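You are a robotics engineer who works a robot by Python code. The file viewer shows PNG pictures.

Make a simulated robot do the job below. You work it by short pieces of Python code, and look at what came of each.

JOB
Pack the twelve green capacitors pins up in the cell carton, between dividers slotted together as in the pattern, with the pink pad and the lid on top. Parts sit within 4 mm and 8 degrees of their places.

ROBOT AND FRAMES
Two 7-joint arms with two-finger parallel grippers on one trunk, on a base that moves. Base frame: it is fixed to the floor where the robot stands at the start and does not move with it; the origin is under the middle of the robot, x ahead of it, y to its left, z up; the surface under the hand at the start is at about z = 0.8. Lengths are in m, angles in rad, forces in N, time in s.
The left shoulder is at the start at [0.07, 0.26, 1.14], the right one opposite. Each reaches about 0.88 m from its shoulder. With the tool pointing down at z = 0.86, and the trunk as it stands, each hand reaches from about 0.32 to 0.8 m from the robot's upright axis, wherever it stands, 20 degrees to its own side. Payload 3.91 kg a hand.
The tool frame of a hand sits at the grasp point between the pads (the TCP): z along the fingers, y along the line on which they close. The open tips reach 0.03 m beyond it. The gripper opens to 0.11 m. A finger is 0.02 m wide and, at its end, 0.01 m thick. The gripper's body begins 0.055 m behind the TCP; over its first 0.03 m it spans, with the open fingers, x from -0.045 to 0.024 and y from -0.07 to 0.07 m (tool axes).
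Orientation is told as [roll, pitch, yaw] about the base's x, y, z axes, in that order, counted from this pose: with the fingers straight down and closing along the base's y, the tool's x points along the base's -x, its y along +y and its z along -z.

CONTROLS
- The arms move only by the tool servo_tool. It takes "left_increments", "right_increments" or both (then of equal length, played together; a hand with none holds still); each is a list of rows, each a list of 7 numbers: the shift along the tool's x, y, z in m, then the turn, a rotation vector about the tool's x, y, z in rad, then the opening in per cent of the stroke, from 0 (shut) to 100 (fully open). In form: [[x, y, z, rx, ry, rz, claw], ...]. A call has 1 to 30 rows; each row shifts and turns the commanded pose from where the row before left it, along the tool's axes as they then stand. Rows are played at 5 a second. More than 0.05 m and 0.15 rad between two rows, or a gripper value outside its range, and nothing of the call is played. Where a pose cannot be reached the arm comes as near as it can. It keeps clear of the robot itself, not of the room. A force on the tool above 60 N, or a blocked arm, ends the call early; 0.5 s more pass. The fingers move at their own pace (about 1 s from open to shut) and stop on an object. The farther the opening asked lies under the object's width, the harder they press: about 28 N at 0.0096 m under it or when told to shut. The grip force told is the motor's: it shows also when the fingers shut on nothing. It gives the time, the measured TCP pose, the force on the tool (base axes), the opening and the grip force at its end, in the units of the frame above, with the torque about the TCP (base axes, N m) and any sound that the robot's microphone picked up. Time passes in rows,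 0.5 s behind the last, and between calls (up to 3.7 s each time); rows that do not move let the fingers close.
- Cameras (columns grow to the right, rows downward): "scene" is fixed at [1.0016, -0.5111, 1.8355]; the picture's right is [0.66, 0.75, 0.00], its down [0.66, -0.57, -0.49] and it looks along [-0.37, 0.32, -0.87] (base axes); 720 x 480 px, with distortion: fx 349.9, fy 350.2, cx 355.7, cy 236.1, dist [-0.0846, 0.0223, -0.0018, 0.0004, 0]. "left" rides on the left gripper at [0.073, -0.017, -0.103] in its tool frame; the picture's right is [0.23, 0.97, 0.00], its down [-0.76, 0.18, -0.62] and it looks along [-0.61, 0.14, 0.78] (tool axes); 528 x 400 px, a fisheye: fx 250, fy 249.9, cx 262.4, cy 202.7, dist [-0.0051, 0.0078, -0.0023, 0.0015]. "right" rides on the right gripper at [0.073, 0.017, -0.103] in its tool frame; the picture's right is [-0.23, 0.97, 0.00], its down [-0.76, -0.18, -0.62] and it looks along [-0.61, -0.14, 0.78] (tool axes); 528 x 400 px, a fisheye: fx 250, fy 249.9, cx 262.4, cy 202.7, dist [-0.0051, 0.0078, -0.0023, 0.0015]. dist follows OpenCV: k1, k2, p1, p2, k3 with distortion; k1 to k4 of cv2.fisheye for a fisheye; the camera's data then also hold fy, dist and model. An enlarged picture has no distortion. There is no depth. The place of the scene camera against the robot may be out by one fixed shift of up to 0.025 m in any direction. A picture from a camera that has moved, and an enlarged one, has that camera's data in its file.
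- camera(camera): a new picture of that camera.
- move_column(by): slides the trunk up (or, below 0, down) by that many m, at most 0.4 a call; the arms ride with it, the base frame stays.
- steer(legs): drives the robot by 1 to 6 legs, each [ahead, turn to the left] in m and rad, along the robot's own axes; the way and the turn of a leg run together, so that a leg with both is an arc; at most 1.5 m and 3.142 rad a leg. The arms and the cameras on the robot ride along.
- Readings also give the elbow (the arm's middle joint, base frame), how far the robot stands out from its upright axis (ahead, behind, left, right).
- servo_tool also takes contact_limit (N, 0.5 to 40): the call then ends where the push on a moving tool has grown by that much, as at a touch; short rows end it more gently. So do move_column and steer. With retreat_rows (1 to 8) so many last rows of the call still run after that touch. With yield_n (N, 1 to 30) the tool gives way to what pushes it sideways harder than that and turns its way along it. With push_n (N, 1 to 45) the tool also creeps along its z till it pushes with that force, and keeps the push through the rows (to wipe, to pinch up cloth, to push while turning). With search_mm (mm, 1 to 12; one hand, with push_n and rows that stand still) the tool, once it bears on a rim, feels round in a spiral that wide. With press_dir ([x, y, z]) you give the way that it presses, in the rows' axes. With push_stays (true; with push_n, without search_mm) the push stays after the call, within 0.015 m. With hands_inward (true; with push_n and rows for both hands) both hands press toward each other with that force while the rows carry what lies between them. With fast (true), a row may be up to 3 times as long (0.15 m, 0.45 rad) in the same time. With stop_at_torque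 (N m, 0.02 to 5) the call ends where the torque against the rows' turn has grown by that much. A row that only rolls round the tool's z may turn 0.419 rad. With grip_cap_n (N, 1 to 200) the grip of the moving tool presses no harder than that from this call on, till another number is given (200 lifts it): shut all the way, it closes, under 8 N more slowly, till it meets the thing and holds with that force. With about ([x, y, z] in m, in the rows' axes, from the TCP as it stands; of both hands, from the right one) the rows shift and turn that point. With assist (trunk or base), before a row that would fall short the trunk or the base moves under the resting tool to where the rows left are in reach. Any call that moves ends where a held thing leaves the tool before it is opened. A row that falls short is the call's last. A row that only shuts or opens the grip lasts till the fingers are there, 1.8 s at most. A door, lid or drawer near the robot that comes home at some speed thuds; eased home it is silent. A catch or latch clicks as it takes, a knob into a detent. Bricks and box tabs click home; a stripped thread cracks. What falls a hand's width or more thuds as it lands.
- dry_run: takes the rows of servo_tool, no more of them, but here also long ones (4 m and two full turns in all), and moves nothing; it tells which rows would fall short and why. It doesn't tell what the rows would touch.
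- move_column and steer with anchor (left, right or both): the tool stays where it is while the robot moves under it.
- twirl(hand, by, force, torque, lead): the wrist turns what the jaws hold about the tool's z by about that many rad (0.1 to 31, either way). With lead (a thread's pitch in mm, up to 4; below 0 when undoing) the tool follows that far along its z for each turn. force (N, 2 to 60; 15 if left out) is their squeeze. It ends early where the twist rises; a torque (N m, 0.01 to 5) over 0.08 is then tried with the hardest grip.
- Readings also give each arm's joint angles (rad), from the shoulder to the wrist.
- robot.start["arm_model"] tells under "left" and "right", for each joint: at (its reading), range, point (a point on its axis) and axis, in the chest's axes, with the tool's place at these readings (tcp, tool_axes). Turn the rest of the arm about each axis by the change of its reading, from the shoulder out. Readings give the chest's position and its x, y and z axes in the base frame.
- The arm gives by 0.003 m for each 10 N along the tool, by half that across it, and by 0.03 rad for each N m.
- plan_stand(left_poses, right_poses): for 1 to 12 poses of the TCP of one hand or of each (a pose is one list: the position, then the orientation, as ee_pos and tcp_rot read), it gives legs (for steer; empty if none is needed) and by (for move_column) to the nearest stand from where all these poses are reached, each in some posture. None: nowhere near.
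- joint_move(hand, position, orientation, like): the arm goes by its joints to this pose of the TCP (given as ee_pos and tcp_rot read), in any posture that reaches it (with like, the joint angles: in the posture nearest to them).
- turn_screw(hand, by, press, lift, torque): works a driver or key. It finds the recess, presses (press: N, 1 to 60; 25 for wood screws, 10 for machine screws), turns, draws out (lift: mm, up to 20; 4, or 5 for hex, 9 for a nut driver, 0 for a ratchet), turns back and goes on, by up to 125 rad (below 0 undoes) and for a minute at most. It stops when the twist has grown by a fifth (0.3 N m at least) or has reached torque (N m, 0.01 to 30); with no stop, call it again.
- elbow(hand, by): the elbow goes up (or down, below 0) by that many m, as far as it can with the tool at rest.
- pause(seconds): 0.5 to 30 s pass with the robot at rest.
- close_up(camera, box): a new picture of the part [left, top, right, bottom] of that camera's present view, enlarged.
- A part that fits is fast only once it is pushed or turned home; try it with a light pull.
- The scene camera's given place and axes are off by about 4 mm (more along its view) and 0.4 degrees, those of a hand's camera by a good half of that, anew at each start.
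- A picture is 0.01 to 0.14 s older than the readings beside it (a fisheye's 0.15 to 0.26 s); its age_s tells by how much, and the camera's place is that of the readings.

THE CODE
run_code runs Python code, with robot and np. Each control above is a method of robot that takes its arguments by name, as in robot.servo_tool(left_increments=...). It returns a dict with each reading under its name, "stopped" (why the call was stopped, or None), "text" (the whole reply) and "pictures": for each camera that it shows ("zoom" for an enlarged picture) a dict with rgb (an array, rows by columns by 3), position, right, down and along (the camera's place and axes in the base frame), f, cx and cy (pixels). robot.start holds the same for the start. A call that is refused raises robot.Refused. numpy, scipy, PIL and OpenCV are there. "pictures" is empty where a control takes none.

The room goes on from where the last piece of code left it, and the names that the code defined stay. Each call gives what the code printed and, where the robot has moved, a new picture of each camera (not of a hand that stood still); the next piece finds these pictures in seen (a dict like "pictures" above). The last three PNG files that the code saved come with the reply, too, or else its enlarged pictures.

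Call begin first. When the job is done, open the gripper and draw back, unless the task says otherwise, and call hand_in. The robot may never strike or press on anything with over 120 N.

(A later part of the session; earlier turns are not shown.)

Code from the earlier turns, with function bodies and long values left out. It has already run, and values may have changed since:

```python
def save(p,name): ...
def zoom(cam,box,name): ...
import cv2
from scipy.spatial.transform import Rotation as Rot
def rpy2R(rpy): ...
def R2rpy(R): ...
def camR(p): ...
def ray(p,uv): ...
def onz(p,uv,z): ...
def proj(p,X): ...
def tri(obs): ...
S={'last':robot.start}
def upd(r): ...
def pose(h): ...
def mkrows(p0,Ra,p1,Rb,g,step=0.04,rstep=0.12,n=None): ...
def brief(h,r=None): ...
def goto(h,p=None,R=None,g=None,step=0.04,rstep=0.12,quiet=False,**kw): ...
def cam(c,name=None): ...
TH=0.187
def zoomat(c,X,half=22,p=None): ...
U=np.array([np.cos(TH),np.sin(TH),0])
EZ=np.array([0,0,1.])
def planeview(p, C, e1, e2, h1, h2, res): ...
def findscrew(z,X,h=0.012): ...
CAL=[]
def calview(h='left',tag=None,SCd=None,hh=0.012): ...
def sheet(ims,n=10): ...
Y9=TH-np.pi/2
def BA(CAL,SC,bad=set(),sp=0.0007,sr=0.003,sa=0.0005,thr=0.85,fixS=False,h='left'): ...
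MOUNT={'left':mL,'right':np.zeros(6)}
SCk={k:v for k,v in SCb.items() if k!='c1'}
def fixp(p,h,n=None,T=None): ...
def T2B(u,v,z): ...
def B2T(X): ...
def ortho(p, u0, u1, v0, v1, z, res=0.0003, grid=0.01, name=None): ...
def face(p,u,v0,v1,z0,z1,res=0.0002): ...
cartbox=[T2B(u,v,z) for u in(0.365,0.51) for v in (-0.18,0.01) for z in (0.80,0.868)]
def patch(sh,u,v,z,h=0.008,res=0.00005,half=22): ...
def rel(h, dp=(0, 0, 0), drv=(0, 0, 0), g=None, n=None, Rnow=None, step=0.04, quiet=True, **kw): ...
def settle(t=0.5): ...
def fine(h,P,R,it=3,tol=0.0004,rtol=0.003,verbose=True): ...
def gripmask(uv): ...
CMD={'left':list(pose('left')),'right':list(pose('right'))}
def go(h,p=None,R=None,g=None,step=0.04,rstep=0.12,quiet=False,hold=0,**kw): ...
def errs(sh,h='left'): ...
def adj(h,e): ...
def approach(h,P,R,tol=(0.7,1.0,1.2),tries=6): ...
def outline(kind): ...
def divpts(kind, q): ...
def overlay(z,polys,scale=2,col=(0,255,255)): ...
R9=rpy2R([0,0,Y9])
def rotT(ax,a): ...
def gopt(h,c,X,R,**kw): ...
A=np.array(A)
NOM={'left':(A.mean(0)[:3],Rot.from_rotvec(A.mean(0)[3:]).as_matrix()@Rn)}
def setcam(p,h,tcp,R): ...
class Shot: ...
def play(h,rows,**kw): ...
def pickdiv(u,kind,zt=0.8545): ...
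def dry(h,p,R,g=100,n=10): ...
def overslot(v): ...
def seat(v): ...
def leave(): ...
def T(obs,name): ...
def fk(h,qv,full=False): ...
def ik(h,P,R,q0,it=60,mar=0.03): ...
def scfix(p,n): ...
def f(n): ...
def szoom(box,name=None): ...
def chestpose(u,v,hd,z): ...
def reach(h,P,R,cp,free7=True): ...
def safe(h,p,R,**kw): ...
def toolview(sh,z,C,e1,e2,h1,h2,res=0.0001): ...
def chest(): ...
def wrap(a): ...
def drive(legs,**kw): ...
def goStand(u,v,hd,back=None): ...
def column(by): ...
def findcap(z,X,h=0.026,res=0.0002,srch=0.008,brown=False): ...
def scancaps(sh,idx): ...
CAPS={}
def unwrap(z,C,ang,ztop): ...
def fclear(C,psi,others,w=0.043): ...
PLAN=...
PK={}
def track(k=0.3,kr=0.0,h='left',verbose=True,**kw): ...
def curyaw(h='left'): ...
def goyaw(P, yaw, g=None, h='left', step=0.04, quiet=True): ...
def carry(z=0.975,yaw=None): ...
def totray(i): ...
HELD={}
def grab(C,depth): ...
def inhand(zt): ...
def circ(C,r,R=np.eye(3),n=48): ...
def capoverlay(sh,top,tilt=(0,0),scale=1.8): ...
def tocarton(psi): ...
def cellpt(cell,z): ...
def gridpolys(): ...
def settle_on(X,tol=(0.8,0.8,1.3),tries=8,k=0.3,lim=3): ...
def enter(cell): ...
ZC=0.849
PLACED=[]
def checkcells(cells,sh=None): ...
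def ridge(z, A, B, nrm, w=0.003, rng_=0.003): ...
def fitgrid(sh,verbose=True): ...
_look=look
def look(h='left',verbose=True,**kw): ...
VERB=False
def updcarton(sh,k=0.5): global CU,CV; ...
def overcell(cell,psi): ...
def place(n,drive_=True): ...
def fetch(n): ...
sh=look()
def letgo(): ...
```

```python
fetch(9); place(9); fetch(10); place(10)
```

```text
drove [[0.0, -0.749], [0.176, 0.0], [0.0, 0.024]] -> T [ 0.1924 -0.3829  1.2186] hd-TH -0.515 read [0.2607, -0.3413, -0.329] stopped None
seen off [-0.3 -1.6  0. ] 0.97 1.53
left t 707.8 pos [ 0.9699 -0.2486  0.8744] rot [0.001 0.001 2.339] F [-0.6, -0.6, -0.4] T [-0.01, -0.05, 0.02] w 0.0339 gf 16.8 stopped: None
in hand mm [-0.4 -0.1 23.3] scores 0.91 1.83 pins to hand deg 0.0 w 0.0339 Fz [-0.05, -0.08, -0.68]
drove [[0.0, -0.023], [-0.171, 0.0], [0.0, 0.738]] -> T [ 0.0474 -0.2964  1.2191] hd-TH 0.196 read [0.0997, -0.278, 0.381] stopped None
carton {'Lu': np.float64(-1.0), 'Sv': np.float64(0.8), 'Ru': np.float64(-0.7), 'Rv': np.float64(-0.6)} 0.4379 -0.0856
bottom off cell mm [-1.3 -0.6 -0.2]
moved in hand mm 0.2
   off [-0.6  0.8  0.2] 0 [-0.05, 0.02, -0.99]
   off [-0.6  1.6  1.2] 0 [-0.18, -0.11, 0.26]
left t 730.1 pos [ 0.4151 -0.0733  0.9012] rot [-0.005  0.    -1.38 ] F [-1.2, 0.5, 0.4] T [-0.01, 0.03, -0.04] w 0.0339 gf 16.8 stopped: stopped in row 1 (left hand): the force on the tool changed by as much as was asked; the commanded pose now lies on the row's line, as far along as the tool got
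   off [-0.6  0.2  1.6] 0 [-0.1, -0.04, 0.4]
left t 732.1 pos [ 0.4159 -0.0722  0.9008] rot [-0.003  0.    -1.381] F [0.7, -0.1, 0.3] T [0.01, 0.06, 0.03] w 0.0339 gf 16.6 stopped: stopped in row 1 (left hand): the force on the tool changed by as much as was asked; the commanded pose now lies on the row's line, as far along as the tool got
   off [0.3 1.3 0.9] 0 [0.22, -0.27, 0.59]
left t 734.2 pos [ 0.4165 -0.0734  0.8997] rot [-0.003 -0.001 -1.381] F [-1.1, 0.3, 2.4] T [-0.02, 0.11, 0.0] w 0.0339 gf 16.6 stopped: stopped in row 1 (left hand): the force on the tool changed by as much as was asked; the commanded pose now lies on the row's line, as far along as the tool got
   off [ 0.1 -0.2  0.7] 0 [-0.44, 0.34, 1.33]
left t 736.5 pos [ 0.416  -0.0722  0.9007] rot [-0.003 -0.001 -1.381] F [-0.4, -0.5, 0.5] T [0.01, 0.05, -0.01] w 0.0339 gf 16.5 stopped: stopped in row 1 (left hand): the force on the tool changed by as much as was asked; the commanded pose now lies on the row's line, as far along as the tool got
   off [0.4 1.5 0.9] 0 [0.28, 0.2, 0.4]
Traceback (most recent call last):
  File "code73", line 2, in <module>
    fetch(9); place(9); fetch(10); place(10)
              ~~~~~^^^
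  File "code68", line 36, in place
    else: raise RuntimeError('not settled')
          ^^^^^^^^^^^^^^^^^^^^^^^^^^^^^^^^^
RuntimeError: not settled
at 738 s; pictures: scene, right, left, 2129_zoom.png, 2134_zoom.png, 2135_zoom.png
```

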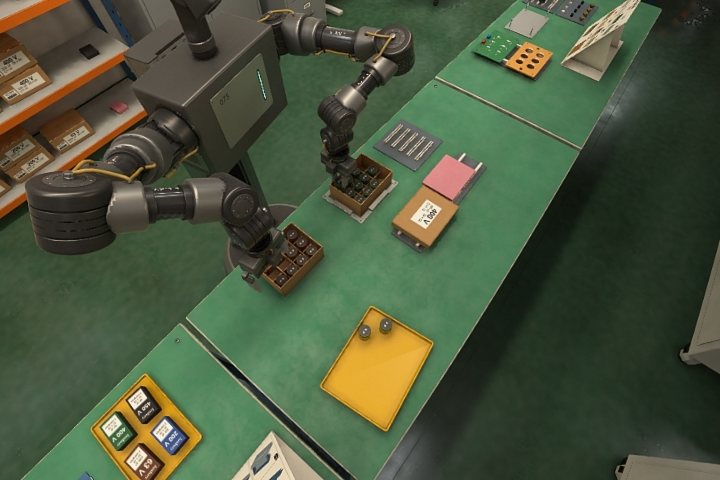

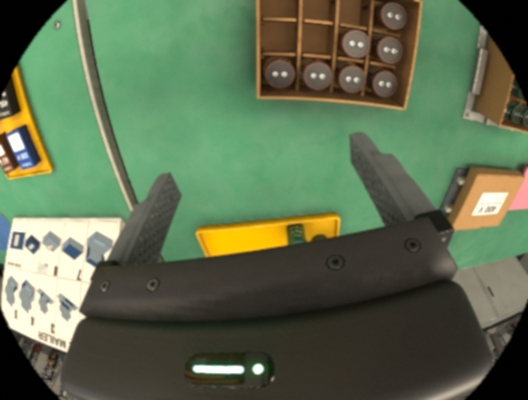

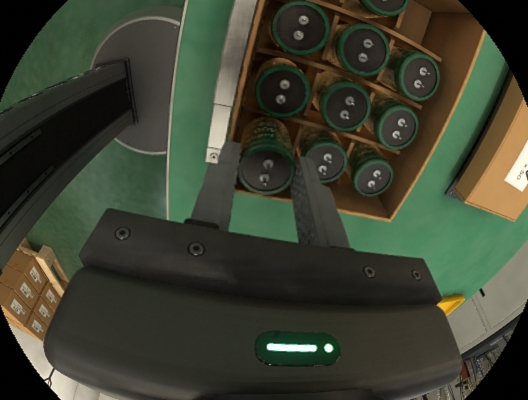

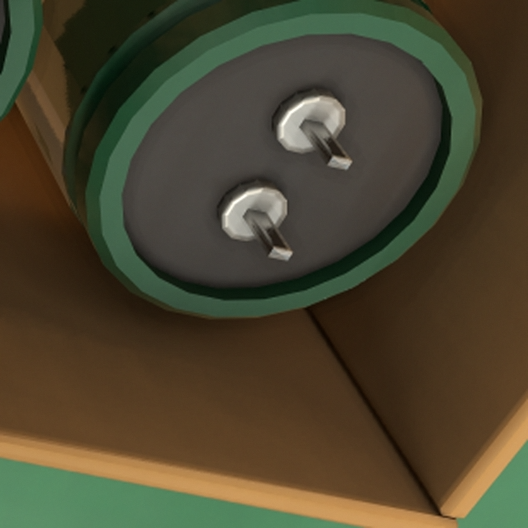

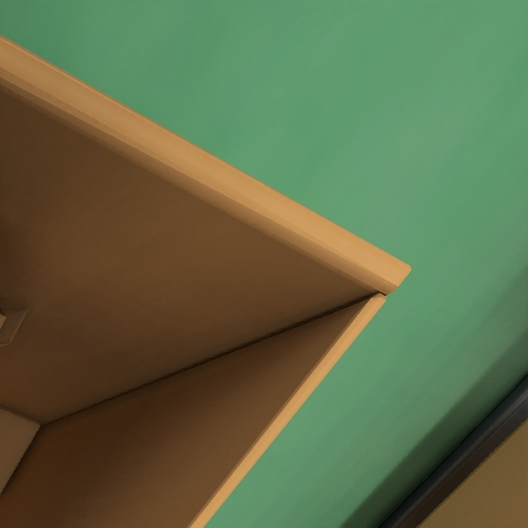

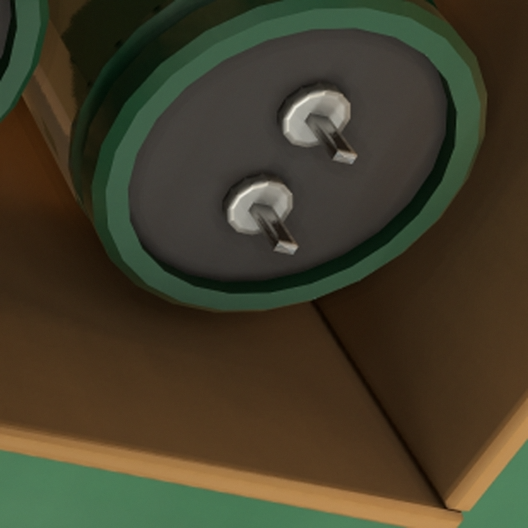

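```python
def finish(n):
    i,cell,psi,kind=PLAN[n]; b=HELD['bot']; R=HELD['R']; zb=0.8725-(b[2]-0.03)
    X=look().tcp; sh=look(); X=sh.tcp+sh.R@HELD['top']; d=findcap(sh.at(X,42),X,srch=0.006); mv=np.linalg.norm(d['C']-X); print('moved in hand mm',round(mv*1000,1))
    if mv>0.0012: raise RuntimeError('shifted in hand')
    for k in range(4):
        sh,ok=settle_on(cellpt(cell,zb),tol=(0.8,0.8,1.4),lim=2.5); off=B2T(sh.tcp+sh.R@b-cellpt(cell,zb))*1000
        if np.hypot(*off[:2])<1.2 and ok and S['last']['left_mean force'][2]<0.1: break
        gopt('left',b,cellpt(cell,zb+0.003),R,step=0.004,quiet=True)
    else: raise RuntimeError('not settled')
    print('release: bottom z',round((sh.tcp+sh.R@b)[2],4),'off',np.round(off,1))
    letgo(); PLACED.append(cell)
    sh,vis=checkcells([cell]); save(overlay(sh.box([170,40,370,210]),gridpolys(),scale=1.0),'a.png')
def placecorner(n):
    i,cell,psi,kind=PLAN[n]
    tocarton(psi); overcell(cell,psi); b=HELD['bot']; R=HELD['R']
    sh,ok=settle_on(cellpt(cell,0.8405)); assert ok
    gopt('left',b,cellpt(cell,0.8335),R,step=0.005,quiet=True,contact_limit=3); assert not S['last']['stopped']
    finish(n)
finish(9)
fetch(10); placecorner(10)
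```

```text
moved in hand mm 0.2
   off [-1.1 -0.6  0.6] 0 [0.12, 0.05, -0.33]
   off [ 0.   0.8 -0. ] 0 [-0.11, 0.13, -0.55]
release: bottom z 0.8307 off [ 0.   0.8 -0. ]
cell (-0.0433, -0.0641) off nominal [ 0.6 -0.1] pins deg 0 sc 0.81 1.48
drove [[0.0, -0.743], [0.169, 0.0]] -> T [ 0.1876 -0.3844  1.2174] hd-TH -0.552 read [0.2617, -0.3432, -0.367] stopped None
seen off [-0.5 -2.6  0. ] 0.97 1.59
left t 761.4 pos [ 0.8669 -0.2811  0.8746] rot [-0.003  0.     1.855] F [-0.7, -0.7, 0.5] T [-0.04, 0.01, 0.02] w 0.0336 gf 16.4 stopped: None
in hand mm [ 1.3 -0.2 23.7] scores 0.92 1.66 pins to hand deg -0.2 w 0.0336 Fz [0.05, -0.19, -0.34]
drove [[-0.17, 0.0], [0.0, 0.749]] -> T [ 0.0512 -0.2981  1.2171] hd-TH 0.197 read [0.1035, -0.2849, 0.388] stopped None
carton {'Lu': np.float64(0.0), 'Sv': np.float64(0.8), 'Ru': np.float64(-0.1), 'Rv': np.float64(0.0)} 0.4379 -0.0856
bottom off cell mm [-0.5  1.1 -0.2]
   off [-0.6 -0.3 -1. ] 2 [0.32, 0.06, -0.9]
moved in hand mm 0.3
   off [ 0.1  0.2 -0.7] 2 [-0.01, 0.49, -0.74]
release: bottom z 0.8296 off [ 0.1  0.2 -0.7]
cell (0.0433, 0.0641) off nominal [ 0.6 -0.1] pins deg 0 sc 0.91 1.68
at 786 s; pictures: scene, left, a.png
```

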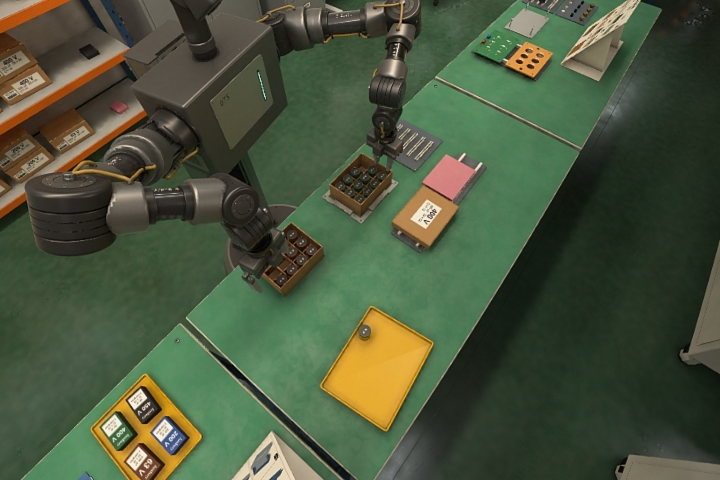

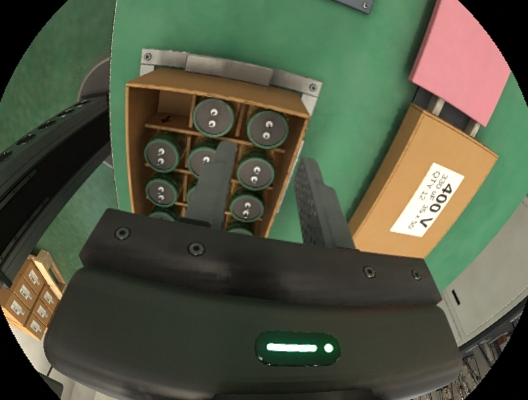

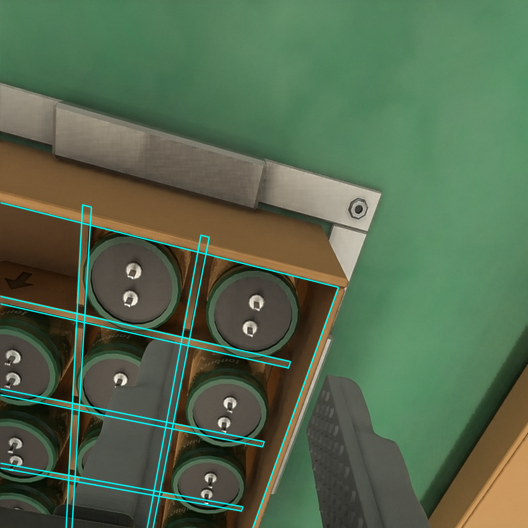

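```python
fetch(11); placecorner(11)
goyaw(T2B(0.43,-0.0855,0.975),TH-np.pi,g=100); sh=track(); print(fitgrid(sh,False)); _,v1=checkcells(PLACED,sh)
zD=sh.around(cartbox); save(ortho(zD,0.36,0.515,-0.185,0.01,ZC,res=0.00025),'b.png'); shK1=sh
K1={c_:findcap(sh.at(cellpt(c_,ZC),30),cellpt(c_,ZC)) for c_ in PLACED}
goyaw(T2B(0.44,-0.085,0.985),Y9,g=100); sh=track(); print(fitgrid(sh,False))
K2={c_:findcap(sh.at(cellpt(c_,ZC),30),cellpt(c_,ZC)) for c_ in PLACED}
for c_ in PLACED:
    X,e=tri([K1[c_]['ray'],K2[c_]['ray']]); print(c_,np.round(B2T(X-cellpt(c_,ZC))*1000,1),e,round(K2[c_]['sc'],2))
```

```text
drove [[0.0, -0.746], [0.165, 0.0], [0.0, -0.1]] -> T [ 0.1888 -0.3844  1.2217] hd-TH -0.647 read [0.2579, -0.3394, -0.459] stopped None
seen off [-1.  -0.8  0. ] 0.99 1.61
left t 800.7 pos [ 0.8411 -0.3384  0.8745] rot [ 0.001  0.001 -1.199] F [0.0, 0.5, -0.3] T [0.01, -0.02, 0.01] w 0.0344 gf 18.9 stopped: None
in hand mm [-0.2 -0.1 23.7] scores 0.98 1.73 pins to hand deg -9.3 w 0.0344 Fz [0.1, 0.27, -0.15]
drove [[0.0, 0.103], [-0.169, 0.0], [0.0, 0.744]] -> T [ 0.0422 -0.2951  1.2213] hd-TH 0.209 read [0.0982, -0.2846, 0.398] stopped None
carton {'Lu': np.float64(0.0), 'Sv': np.float64(0.6), 'Ru': np.float64(-1.2), 'Rv': np.float64(0.5)} 0.4376 -0.0856
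bottom off cell mm [ 0.3 -0.2 -0.7]
   off [-0.7  0.2 -0.1] 1 [-0.2, 0.17, -0.52]
moved in hand mm 0.0
   off [ 0.4 -0.1 -0.3] 1 [0.26, 0.35, -0.58]
release: bottom z 0.83 off [ 0.4 -0.1 -0.3]
cell (-0.0433, 0.0641) off nominal [0.7 0.5] pins deg 0 sc 0.98 1.8
{'Lu': np.float64(0.0008), 'Sv': np.float64(0.001), 'Ru': np.float64(0.0004), 'Rv': np.float64(0.00019999999999999998)}
cell (0, -0.0641) off nominal [1.1 1.6] pins deg -1 sc 0.99 1.5
cell (0, 0.0641) off nominal [-0.4  1.1] pins deg 0 sc 0.98 1.72
cell (0, -0.0203) off nominal [1.1 2.2] pins deg -1 sc 1.0 1.84
cell (0, 0.0214) off nominal [-0.8  0.5] pins deg 0 sc 1.0 2.07
cell (0.0433, -0.0203) off nominal [1.3 1.1] pins deg 1 sc 0.76 1.49
cell (-0.0433, -0.0203) off nominal [ 1.1 -0.1] pins deg 0 sc 0.99 1.68
cell (0.0433, 0.0214) off nominal [0.9 0.2] pins deg -2 sc 0.75 1.53
cell (-0.0433, 0.0214) off nominal [0.8 0.6] pins deg -2 sc 1.0 1.88
cell (0.0433, -0.0641) off nominal [ 2.  -0.2] pins deg 0 sc 0.77 1.48
cell (-0.0433, -0.0641) off nominal [1. 1.] pins deg 0 sc 0.99 1.62
cell (0.0433, 0.0641) off nominal [0.9 0.2] pins deg 0 sc 0.64 1.43
cell (-0.0433, 0.0641) off nominal [0.5 0.7] pins deg 0 sc 0.99 1.78
{'Lu': np.float64(-0.0002), 'Sv': np.float64(0.0008), 'Ru': np.float64(0.0002), 'Rv': np.float64(-0.0006)}
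(0, -0.0641) [ 0.8  1.1 -0.2] [0.5, 0.5] 0.91
(0, 0.0641) [-0.5  0.9 -0.1] [0.2, 0.2] 0.88
(0, -0.0203) [ 0.8  1.2 -0.2] [0.4, 0.4] 0.91
(0, 0.0214) [-1.  -0.3  0.1] [0.3, 0.3] 0.97
(0.0433, -0.0203) [1.2 0.4 0.6] [0.4, 0.4] 0.98
(-0.0433, -0.0203) [ 0.5 -1.1 -0.8] [0.4, 0.4] 0.84
(0.0433, 0.0214) [ 0.8 -0.6  0.5] [0.3, 0.3] 0.98
(-0.0433, 0.0214) [ 0.5 -0.2 -0.3] [0.3, 0.3] 0.96
(0.0433, -0.0641) [ 1.7 -0.5  1. ] [0.7, 0.7] 0.98
(-0.0433, -0.0641) [ 0.4  0.4 -0.5] [0.5, 0.5] 0.82
(0.0433, 0.0641) [0.8 0.1 0.2] [0.1, 0.1] 0.86
(-0.0433, 0.0641) [ 0.2  0.6 -0.5] [0.3, 0.3] 0.98
at 835 s; pictures: scene, right, left, a.png, b.png
```

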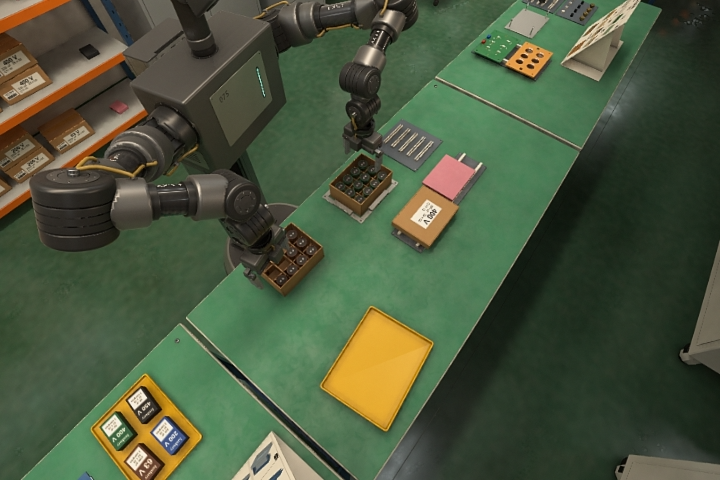

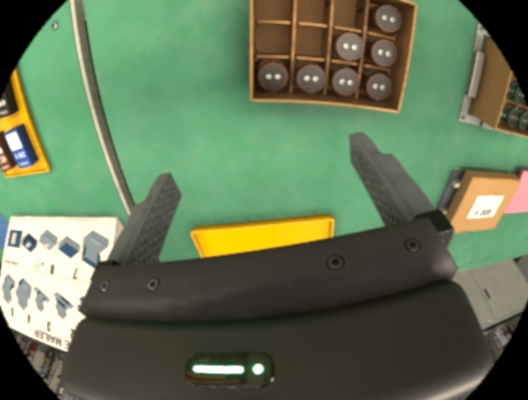

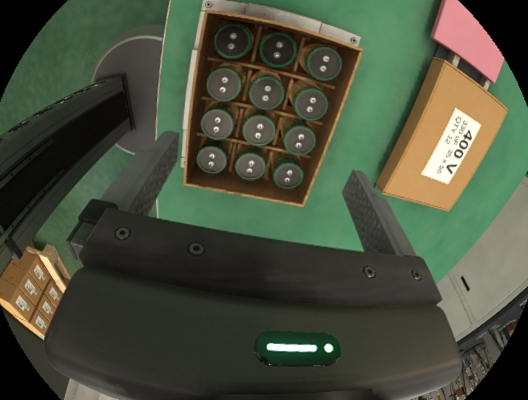

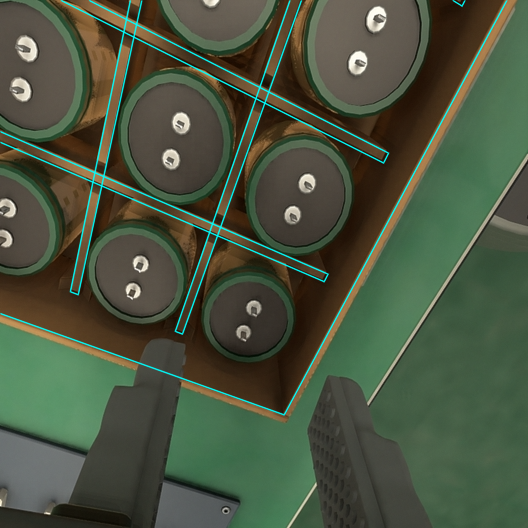

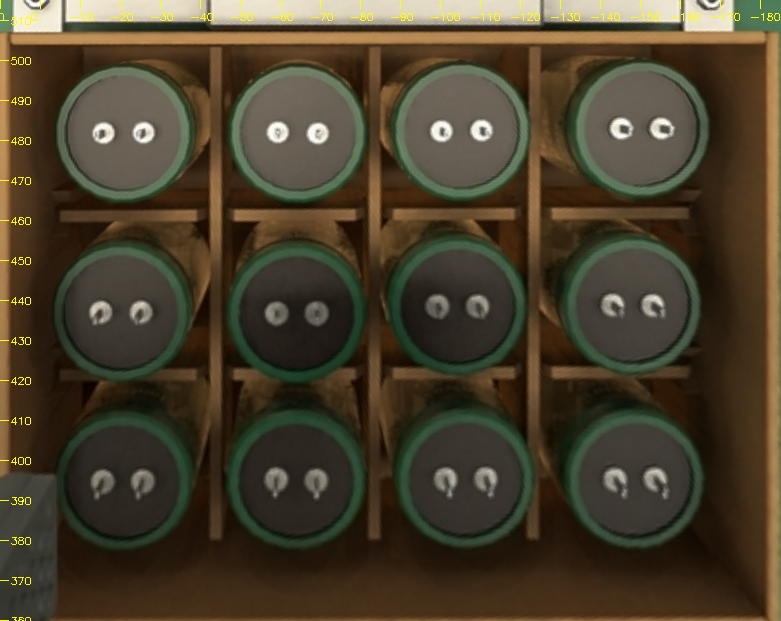

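```python
CU,CV=0.4379,-0.0856
carry(z=1.02,yaw=chest()[1]-1.5)
goStand(0.10,0.08,TH,back=False)
CMD['right']=list(pose('right')); CMD['left'][0]=CMD['left'][0]
RR9=rpy2R([0,0,TH+np.pi/2])
safe('left',T2B(0.55,0.45,1.05),R9,g=100)
SCk['c0']=T2B(0.3564,-0.1879,0.8042)
CALL=CAL; CAL=[]
def gripmaskR(uv):
    x,y=uv
    if not(6<x<522 and 5<y<202+max(0,(428-x))*0.15): return False
    return np.hypot(x-262,y-202)<295
gripmaskL=gripmask
gripmask=gripmaskR
for P,R in [(T2B(0.55,-0.05,1.02),[0,0,TH+0.1]),(T2B(0.56,-0.02,1.0),[0,0,TH+0.8]),(T2B(0.56,0.04,1.0),[0,0,TH+1.57]),(T2B(0.58,0.08,0.96),[0,0.0,TH+1.57]),(T2B(0.56,0.0,1.0),[0,0,TH+2.3]),(T2B(0.54,-0.02,1.0),[0,0,TH+3.0]),(T2B(0.52,-0.10,0.97),[0,0,TH+3.0]),(T2B(0.53,-0.08,1.0),[0,0,TH+2.2]),(T2B(0.53,-0.14,1.0),[0,0.2,TH+1.57])]:
    t=dry('right',P,R)
    if 'every row' not in t: print('skip',B2T(P),R,t); continue
    go('right',P,R,quiet=True); settle(); calview('right',SCd=SCk,hh=0.008); print(S['last']['right_joint angles'])
gripmask=gripmaskL
save(sheet([v for r in CAL for v in r['vis']]),'a.png')
```

```text
drove [[0.0, 1.209], [0.38, 0.0], [0.0, -1.418]] -> T [0.0974 0.0767 1.2227] hd-TH 0.027 read [0.0828, 0.0946, 0.211] stopped None
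left t 847.7 pos [0.4581 0.5465 1.0511] rot [ 0.002  0.006 -1.382] F [0.5, -0.5, 0.0] T [-0.02, 0.02, 0.02] w 0.1101 gf 0.1 stopped: None
skip [ 0.55 -0.05  1.02] [0, 0, 0.28700000000000003] right hand would fall short: row 3, 4, 5, 6, 7, 8, 9, 10 (row 3: joint 1, 5, 7 at its end (1 is at the shoulder); short by 0.02 m and 0.0 rad; another posture of the arm reaches the last pose; with assist the robot looks for a place from which the rows are in reach)
skip [ 0.56 -0.02  1.  ] [0, 0, 0.9870000000000001] right hand would fall short: row 6, 7, 8, 9, 10 (row 6: joint 1, 2 at its end (1 is at the shoulder); short by 0.022 m and 0.07 rad; another posture of the arm reaches the last pose; with assist the robot looks for a place from which the rows are in reach)
skip [0.56 0.04 1.  ] [0, 0, 1.7570000000000001] right hand would fall short: row 5, 6, 7, 8, 9, 10 (row 5: joint 1, 2 at its end (1 is at the shoulder); short by 0.024 m and 0.105 rad; another posture of the arm reaches the last pose; with assist the robot looks for a place from which the rows are in reach)
skip [0.58 0.08 0.96] [0, 0.0, 1.7570000000000001] right hand would fall short: row 4, 5, 6, 7, 8, 9, 10 (row 4: joint 1, 2 at its end (1 is at the shoulder); short by 0.017 m and 0.07 rad; another posture of the arm reaches the last pose; with assist the robot looks for a place from which the rows are in reach)
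skip [0.56 0.   1.  ] [0, 0, 2.4869999999999997] right hand would fall short: row 5, 6, 7, 8, 9, 10 (row 5: joint 1, 2 at its end (1 is at the shoulder); short by 0.006 m and 0.035 rad; another posture of the arm reaches the last pose; with assist the robot looks for a place from which the rows are in reach)
skip [ 0.54 -0.02  1.  ] [0, 0, 3.187] right hand would fall short: row 6, 7, 8, 9, 10 (row 6: joint 1, 2 at its end (1 is at the shoulder); short by 0.018 m and 0.209 rad; another posture of the arm reaches the last pose; with assist the robot looks for a place from which the rows are in reach)
skip [ 0.52 -0.1   0.97] [0, 0, 3.187] right hand would fall short: row 8, 9, 10 (row 8: joint 1, 2 at its end (1 is at the shoulder); short by 0.009 m and 0.14 rad; another posture of the arm reaches the last pose; with assist the robot looks for a place from which the rows are in reach)
skip [ 0.53 -0.08  1.  ] [0, 0, 2.387] right hand would fall short: row 8, 9, 10 (row 8: joint 1, 2 at its end (1 is at the shoulder); short by 0.016 m and 0.192 rad; another posture of the arm reaches the last pose; with assist the robot looks for a place from which the rows are in reach)
skip [ 0.53 -0.14  1.  ] [0, 0.2, 1.7570000000000001] right hand would fall short: row 8, 9, 10 (row 8: joint 1, 2 at its end (1 is at the shoulder); short by 0.01 m and 0.105 rad; another posture of the arm reaches the last pose; with assist the robot looks for a place from which the rows are in reach)
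Traceback (most recent call last):
  File "code76", line 21, in <module>
    save(sheet([v for r in CAL for v in r['vis']]),'a.png')
         ~~~~~^^^^^^^^^^^^^^^^^^^^^^^^^^^^^^^^^^^^
  File "code11", line 27, in sheet
    return np.vstack([np.hstack(ims[i:i+n]) for i in range(0,len(ims),n)])
           ~~~~~~~~~^^^^^^^^^^^^^^^^^^^^^^^^^^^^^^^^^^^^^^^^^^^^^^^^^^^^^^
ValueError: need at least one array to concatenate
at 848 s; pictures: scene, right, left
```

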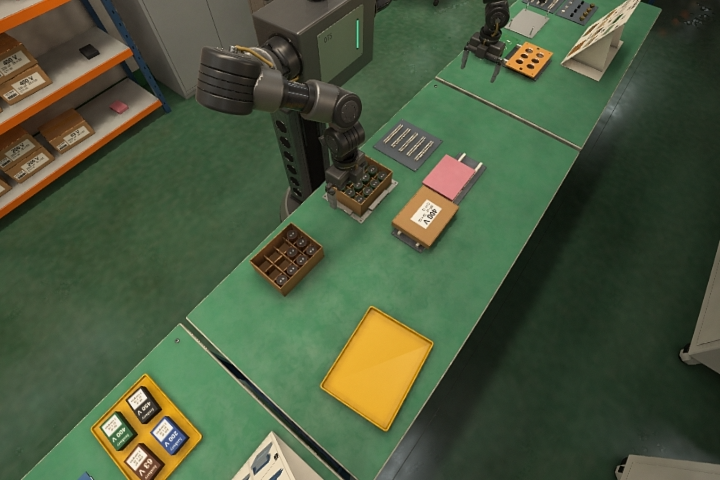

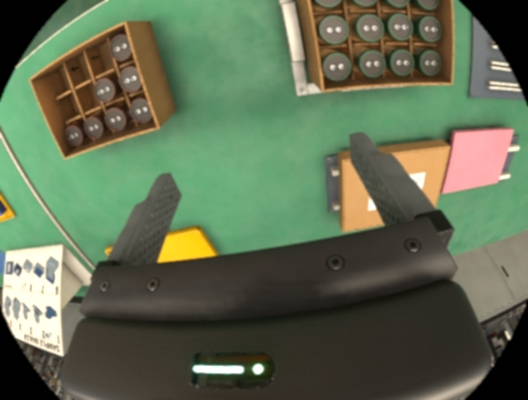

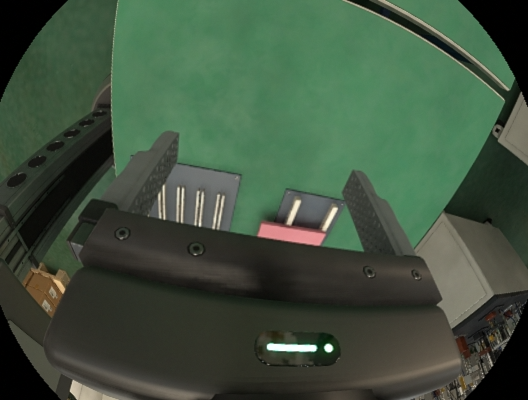

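```python
r=S['last']; print(r['right_joint angles'],r['right_elbow'],r['right_ee_pos'],r['right_tcp_rot'],r['left_joint angles'],r['left_elbow'])
r=upd(robot.elbow(hand='right',by=-0.12)); print(r['stopped'],r['right_joint angles'],r['right_elbow'],r['right_ee_pos'])
for P,R in [(T2B(0.55,-0.05,1.02),[0,0,TH+0.4]),(T2B(0.56,-0.02,1.0),[0,0,TH+0.8]),(T2B(0.56,0.04,1.0),[0,0,TH+1.57])]: print(dry('right',P,R))
save(np.zeros((8,8,3),np.uint8),'a.png')
```

```text
[-0.709, 2.409, 0.607, 2.318, -0.953, 0.25, 2.93] [0.4592, -0.3331, 1.4288] [0.5439, -0.1458, 1.0404] [-0.003, -0.001, 0.215] [2.204, 0.845, -2.183, 2.033, -1.293, 0.307, 1.079] [0.2588, 0.6705, 1.3668]
None [-1.108, 2.21, 1.279, 2.318, -1.449, 0.255, 2.932] [0.4896, -0.378, 1.3248] [0.5443, -0.146, 1.04]
right hand would fall short: row 7, 8, 9, 10 (row 7: joint 1, 2 at its end (1 is at the shoulder); short by 0.019 m and 0.035 rad; another posture of the arm reaches the last pose; with assist the robot looks for a place from which the rows are in reach)
right hand would fall short: row 6, 7, 8, 9, 10 (row 6: joint 1, 2 at its end (1 is at the shoulder); short by 0.022 m and 0.07 rad; another posture of the arm reaches the last pose; with assist the robot looks for a place from which the rows are in reach)
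right hand would fall short: row 5, 6, 7, 8, 9, 10 (row 5: joint 1, 2 at its end (1 is at the shoulder); short by 0.024 m and 0.105 rad; another posture of the arm reaches the last pose; with assist the robot looks for a place from which the rows are in reach)
at 849 s; pictures: scene, a.png
```

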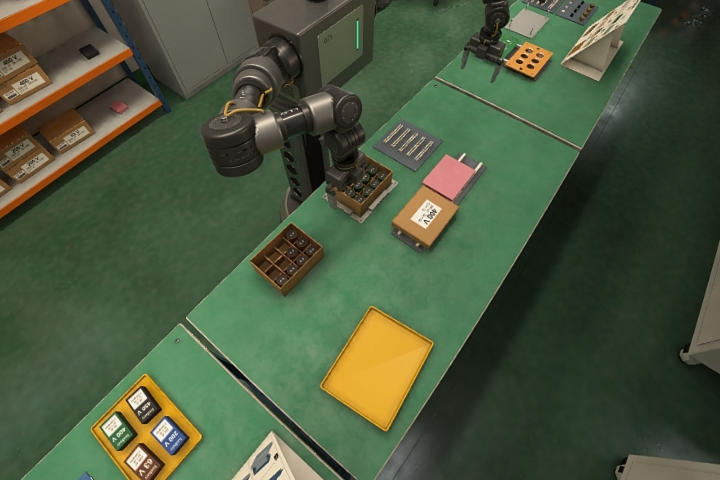

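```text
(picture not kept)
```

```python
column(0.10)
P=T2B(0.50,-0.28,1.14)
r=upd(robot.joint_move(hand='right',position=[float(x) for x in P],orientation=[0,0,float(TH+0.8)],like=[2.2,0.6,-2.1,2.0,-1.3,0.35,1.9]))
brief('right'); print(r['right_joint angles'],r['right_elbow'])
settle(); CMD['right']=[P,rpy2R([0,0,TH+0.8])]
column(-0.10); brief('right')
save(np.zeros((8,8,3),np.uint8),'a.png')
```

```text
right t 858.2 pos [ 0.5434 -0.1803  1.1396] rot [ 0.001 -0.002  0.994] F [0.3, 0.3, 0.1] T [0.02, -0.02, -0.01] w 0.1098 gf 0.2 stopped: None
[2.34, 0.937, -2.334, 2.311, -1.206, 0.244, 2.044] [0.4503, -0.3894, 1.4787]
right t 860.6 pos [ 0.5436 -0.1822  1.0402] rot [ 0.001 -0.003  0.994] F [-0.1, -0.8, 0.5] T [0.02, -0.02, 0.01] w 0.1098 gf 0.1 stopped: None
at 861 s; pictures: scene, right, a.png
```

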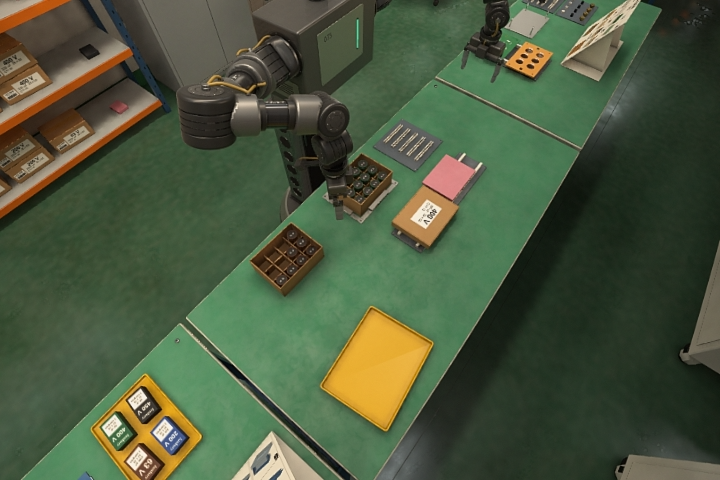

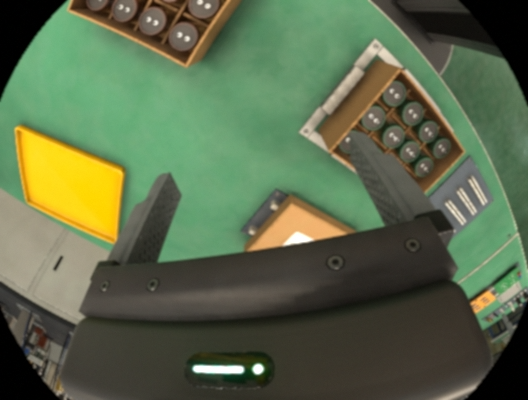

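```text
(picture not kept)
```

```python
CAL=[]; gripmask=gripmaskR
settle(); calview('right',SCd=SCk,hh=0.008)
for P,R in [(T2B(0.55,-0.05,1.02),[0,0,TH+0.3]),(T2B(0.56,-0.02,1.0),[0,0,TH+0.8]),(T2B(0.56,0.04,1.0),[0,0,TH+1.57]),(T2B(0.58,0.10,0.96),[0,0.0,TH+1.57]),(T2B(0.56,0.0,1.0),[0,0,TH+2.3]),(T2B(0.54,-0.02,1.0),[0,0,TH+3.0]),(T2B(0.52,-0.10,0.97),[0,0,TH+3.0]),(T2B(0.53,-0.08,1.0),[0,0,TH+2.2]),(T2B(0.53,-0.14,1.0),[0,0.2,TH+1.57])]:
    t=dry('right',P,R)
    if 'every row' not in t: print('skip',B2T(P),R,t); continue
    go('right',P,R,quiet=True); settle(); calview('right',SCd=SCk,hh=0.008); print(S['last']['right_joint angles'])
gripmask=gripmaskL
save(sheet([v for r in CAL for v in r['vis']]),'a.png')
```

```text
[2.051, 0.332, -2.026, 2.084, -1.1, 0.262, 3.005]
[2.002, 0.236, -2.044, 1.991, -1.073, 0.241, 2.517]
[2.025, 0.068, -2.072, 1.887, -0.995, 0.295, 1.815]
[1.932, -0.099, -2.107, 1.656, -0.972, 0.314, 1.778]
[2.091, 0.131, -2.185, 1.974, -0.89, 0.279, 1.077]
[2.114, 0.178, -2.196, 2.08, -0.878, 0.236, 0.414]
[2.037, 0.396, -2.217, 2.231, -0.963, 0.082, 0.318]
[2.077, 0.367, -2.14, 2.19, -1.009, 0.178, 1.133]
[2.105, 0.361, -2.211, 2.203, -1.141, 0.197, 1.717]
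at 880 s; pictures: scene, right, a.png
```

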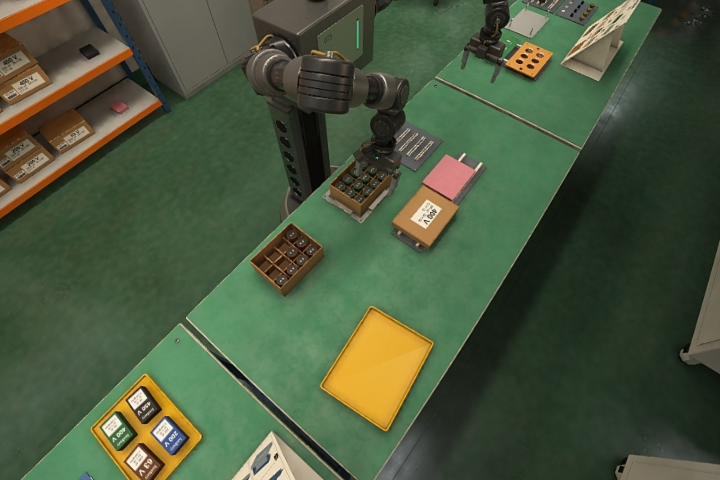

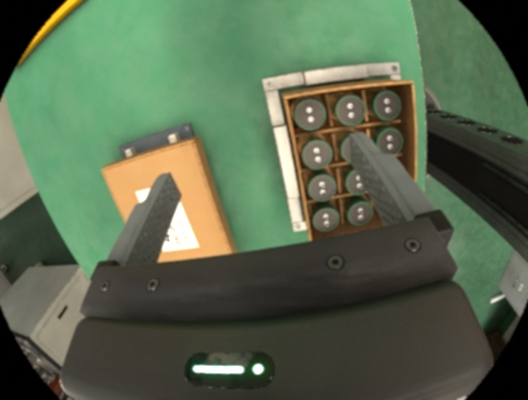

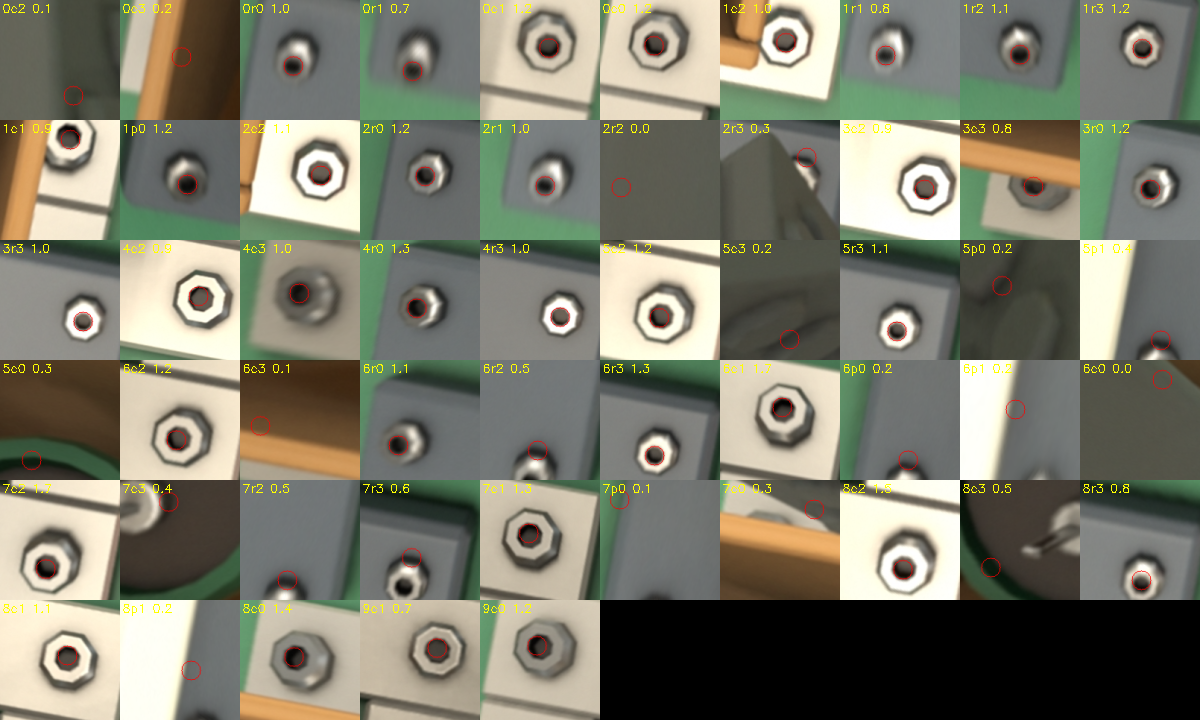

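```python
mR,SCr,N=BA(CAL,SCk,bad={(1,'c1'),(3,'c3'),(8,'r3')},thr=0.88,fixS=True,h='right',sa=0.0008)
MOUNT['right']=mR
RnR=camR({'right':[-0.23,0.97,0],'down':[-0.76,-0.18,-0.62],'along':[-0.61,-0.14,0.78]})
A2=[]
for r_ in CAL:
    Rt_=rpy2R(r_['read']['right_tcp_rot']); A2.append(np.r_[Rt_.T@(r_['p']['position']-np.array(r_['read']['right_ee_pos'])),Rot.from_matrix(Rt_.T@camR(r_['p'])@RnR.T).as_rotvec()])
A2=np.array(A2); print(A2.mean(0),A2.std(0))
NOM['right']=(np.array([0.0728,0.0168,-0.1031]),Rot.from_rotvec((A2.mean(0)[3:]+A.mean(0)[3:]*[-1,1,-1])/2).as_matrix()@RnR)
def look(h='left',verbose=True,**kw):
    global gripmask
    gripmask=gripmaskR if h=='right' else gripmaskL
    try: return _look(h,verbose and VERB,**kw)
    finally: gripmask=gripmaskL
VERB=True
safe('right',T2B(0.686,-0.16,0.98),RR9); shR1=track(0.5,0.3,h='right')
safe('right',T2B(0.686,-0.215,0.88),RR9); shR2=track(0.4,h='right')
endbox=[T2B(u,-0.15,z) for u in(0.605,0.77) for z in(0.815,0.845)]
zr2=shR2.around(endbox); save(zr2,'a.png')
safe('left',T2B(0.6625,0.29,0.98),R9); shL1=track(0.5,0.3)
safe('left',T2B(0.6625,0.275,0.875),R9); shL2=track(0.4)
zl2=shL2.around([T2B(u,0.226,z) for u in(0.595,0.73) for z in(0.815,0.83)]); save(zl2,'b.png')
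```

```text
mount [ 0.0012 -0.0035  0.0044 -0.0012  0.0034  0.0037] sd [0.0005 0.0007 0.0005 0.0023 0.0016 0.0014]
c0 [ 0.3852 -0.1184  0.8041] [0.0002 0.0002 0.0002]
c1 [ 0.544  -0.0886  0.8043] [0.0002 0.0002 0.0002]
c2 [0.5064 0.1107 0.8043] [0.0001 0.0001 0.0002]
c3 [0.3475 0.0808 0.8042] [0.0002 0.0002 0.0002]
p0 [0.5701 0.3975 0.8043] [0.0002 0.0002 0.0002]
r0 [0.3282 0.1737 0.8053] [0.0002 0.0002 0.0002]
r1 [0.2938 0.3563 0.805 ] [0.0002 0.0002 0.0002]
r2 [0.4762 0.3902 0.8052] [0.0002 0.0002 0.0002]
r3 [0.5106 0.2078 0.8049] [0.0002 0.0002 0.0002]
obs rms 0.0004515733246675378 max [((4, 'r3'), np.float64(1.2)), ((1, 'r3'), np.float64(1.1)), ((4, 'c2'), np.float64(1.0)), ((1, 'p0'), np.float64(0.9))]
noise std [0.0005 0.0004 0.0003 0.0016 0.002  0.001 ]
[ 0.0724  0.0175 -0.1027  0.0024  0.0011 -0.0027] [0.0007 0.0006 0.0007 0.0017 0.0013 0.0014]
right t 881.8 pos [ 0.7052 -0.0282  0.9799] rot [-0.001  0.006  1.755] F [0.5, 0.4, -0.3] T [0.03, -0.01, 0.01] w 0.1098 gf 0.0 stopped: None
  look ['c1'] err [ 1.7  2.  -0.1 -3.8  0.7 -2.7] F [0.4, -0.4, 0.5] T [0.03, 0.01, 0.01]
right t 883.8 pos [ 0.7132 -0.0856  0.8785] rot [-0.002 -0.003  1.756] F [0.4, 0.2, 0.2] T [-0.01, -0.01, -0.03] w 0.1098 gf 0.0 stopped: None
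  look ['c1'] err [-0.9 -0.2  0.3  2.1 -1.6 -2.7] F [-0.4, 0.1, 0.1] T [0.03, -0.04, 0.0]
left t 886.0 pos [0.5977 0.4073 0.9819] rot [-0.001  0.008 -1.381] F [0.4, 0.6, 0.3] T [-0.01, 0.01, 0.0] w 0.1101 gf 0.0 stopped: None
  look ['r0', 'r1', 'r2', 'r3', 'p0', 'p1'] err [ 0.  -0.2  1.2  7.6 -0.6  2.1] F [-0.4, -1.0, 0.5] T [0.0, 0.03, 0.03]
left t 888.4 pos [0.6009 0.3949 0.8774] rot [ 0.003  0.009 -1.382] F [-0.2, 0.6, 0.8] T [0.01, 0.01, 0.0] w 0.1101 gf 0.0 stopped: None
  look ['r2', 'p0', 'p1'] err [-0.1  0.6  1.2  8.  -1.6  2.5] F [-0.5, 0.6, -0.4] T [0.0, 0.03, -0.03]
at 889 s; pictures: scene, right, left, a.png, b.png
```

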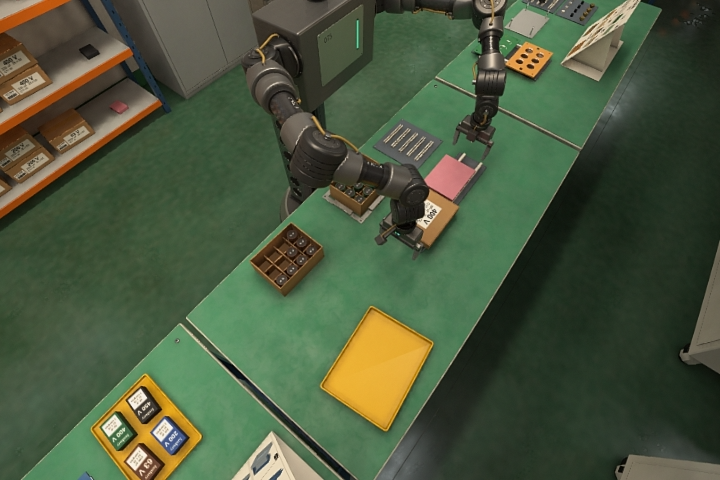

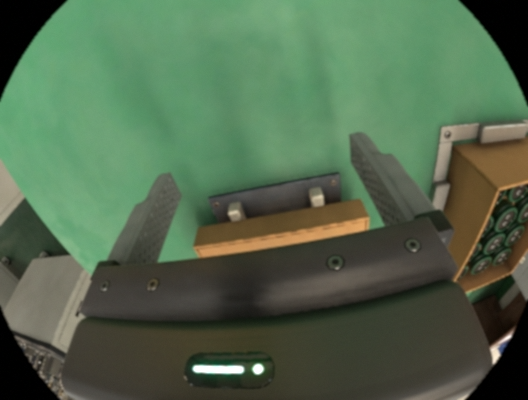

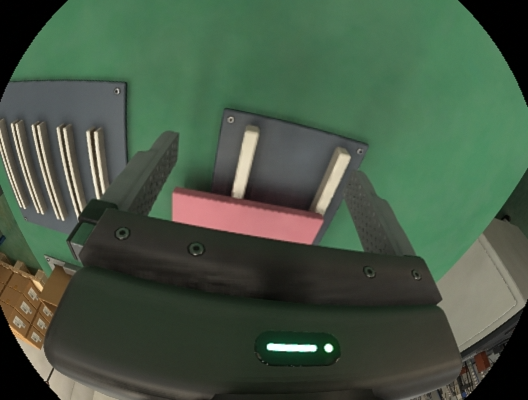

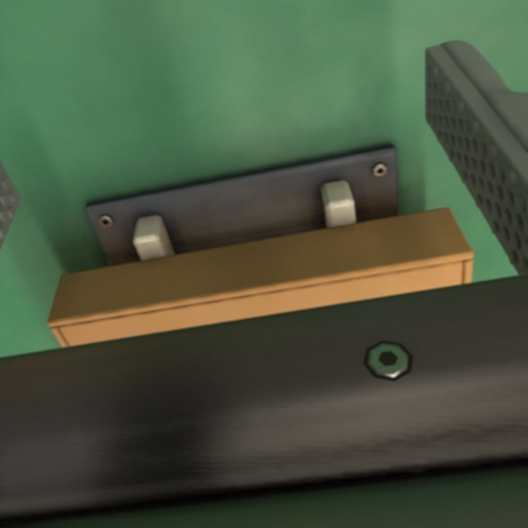

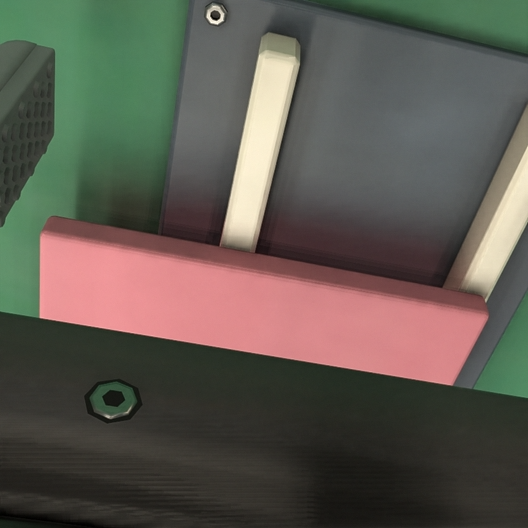

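```python
print(S['last']['right_elbow'],S['last']['right_joint angles'])
safe('right',T2B(0.686,-0.215,0.96),RR9,quiet=True); safe('right',T2B(0.686,-0.11,0.95),RR9,quiet=True); shR3=track(0.3,h='right')
safe('left',T2B(0.6625,0.275,0.95),R9,quiet=True); safe('left',T2B(0.6625,0.19,0.94),R9,quiet=True); shL3=track(0.3)
def vface(p,v,u0,u1,z0,z1,res=0.00015):
    im,a,bb=planeview(p,T2B((u0+u1)/2,v,(z0+z1)/2),U,-EZ,(u1-u0)/2,(z1-z0)/2,res); im=im.copy()
    for z in np.arange(np.ceil(z0/0.005),np.floor(z1/0.005)+1)*0.005:
        y=int(round((z1-z)/res)); cv2.line(im,(0,y),(8,y),(255,255,0),1); cv2.putText(im,'%d'%round(z*1000),(10,y+4),0,0.35,(255,255,0),1)
    for u in np.arange(np.ceil(u0/0.01),np.floor(u1/0.01)+1)*0.01:
        x=int(round((u-u0)/res)); cv2.line(im,(x,0),(x,8),(255,255,0),1); cv2.putText(im,'%d'%round(u*1000),(x-10,20),0,0.35,(255,255,0),1)
    return im
save(np.hstack([patch(shL3,0.600,0.226,0.828),patch(shL3,0.725,0.226,0.828),patch(shR3,0.614,-0.149,0.840),patch(shR3,0.760,-0.149,0.840)]),'a.png')
save(np.vstack([vface(zl2,0.226,0.59,0.77,0.805,0.845),vface(zr2,-0.149,0.59,0.77,0.805,0.85)]),'b.png')
```

```text
[0.5705, -0.2404, 1.255] [1.717, 0.538, -2.185, 1.459, -1.045, 0.182, 0.96]
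  look ['c1'] err [ 0.7  2.5  0.6  2.7 -2.1 -2.7] F [-0.2, -1.0, 0.0] T [0.01, -0.01, 0.0]
  look ['c3', 'r0', 'p0', 'p1'] err [-0.5  0.8 -1.1  4.7 -0.8  1.9] F [-0.2, -0.5, 0.3] T [-0.01, 0.01, -0.01]
at 894 s; pictures: scene, right, left, a.png, b.png
```

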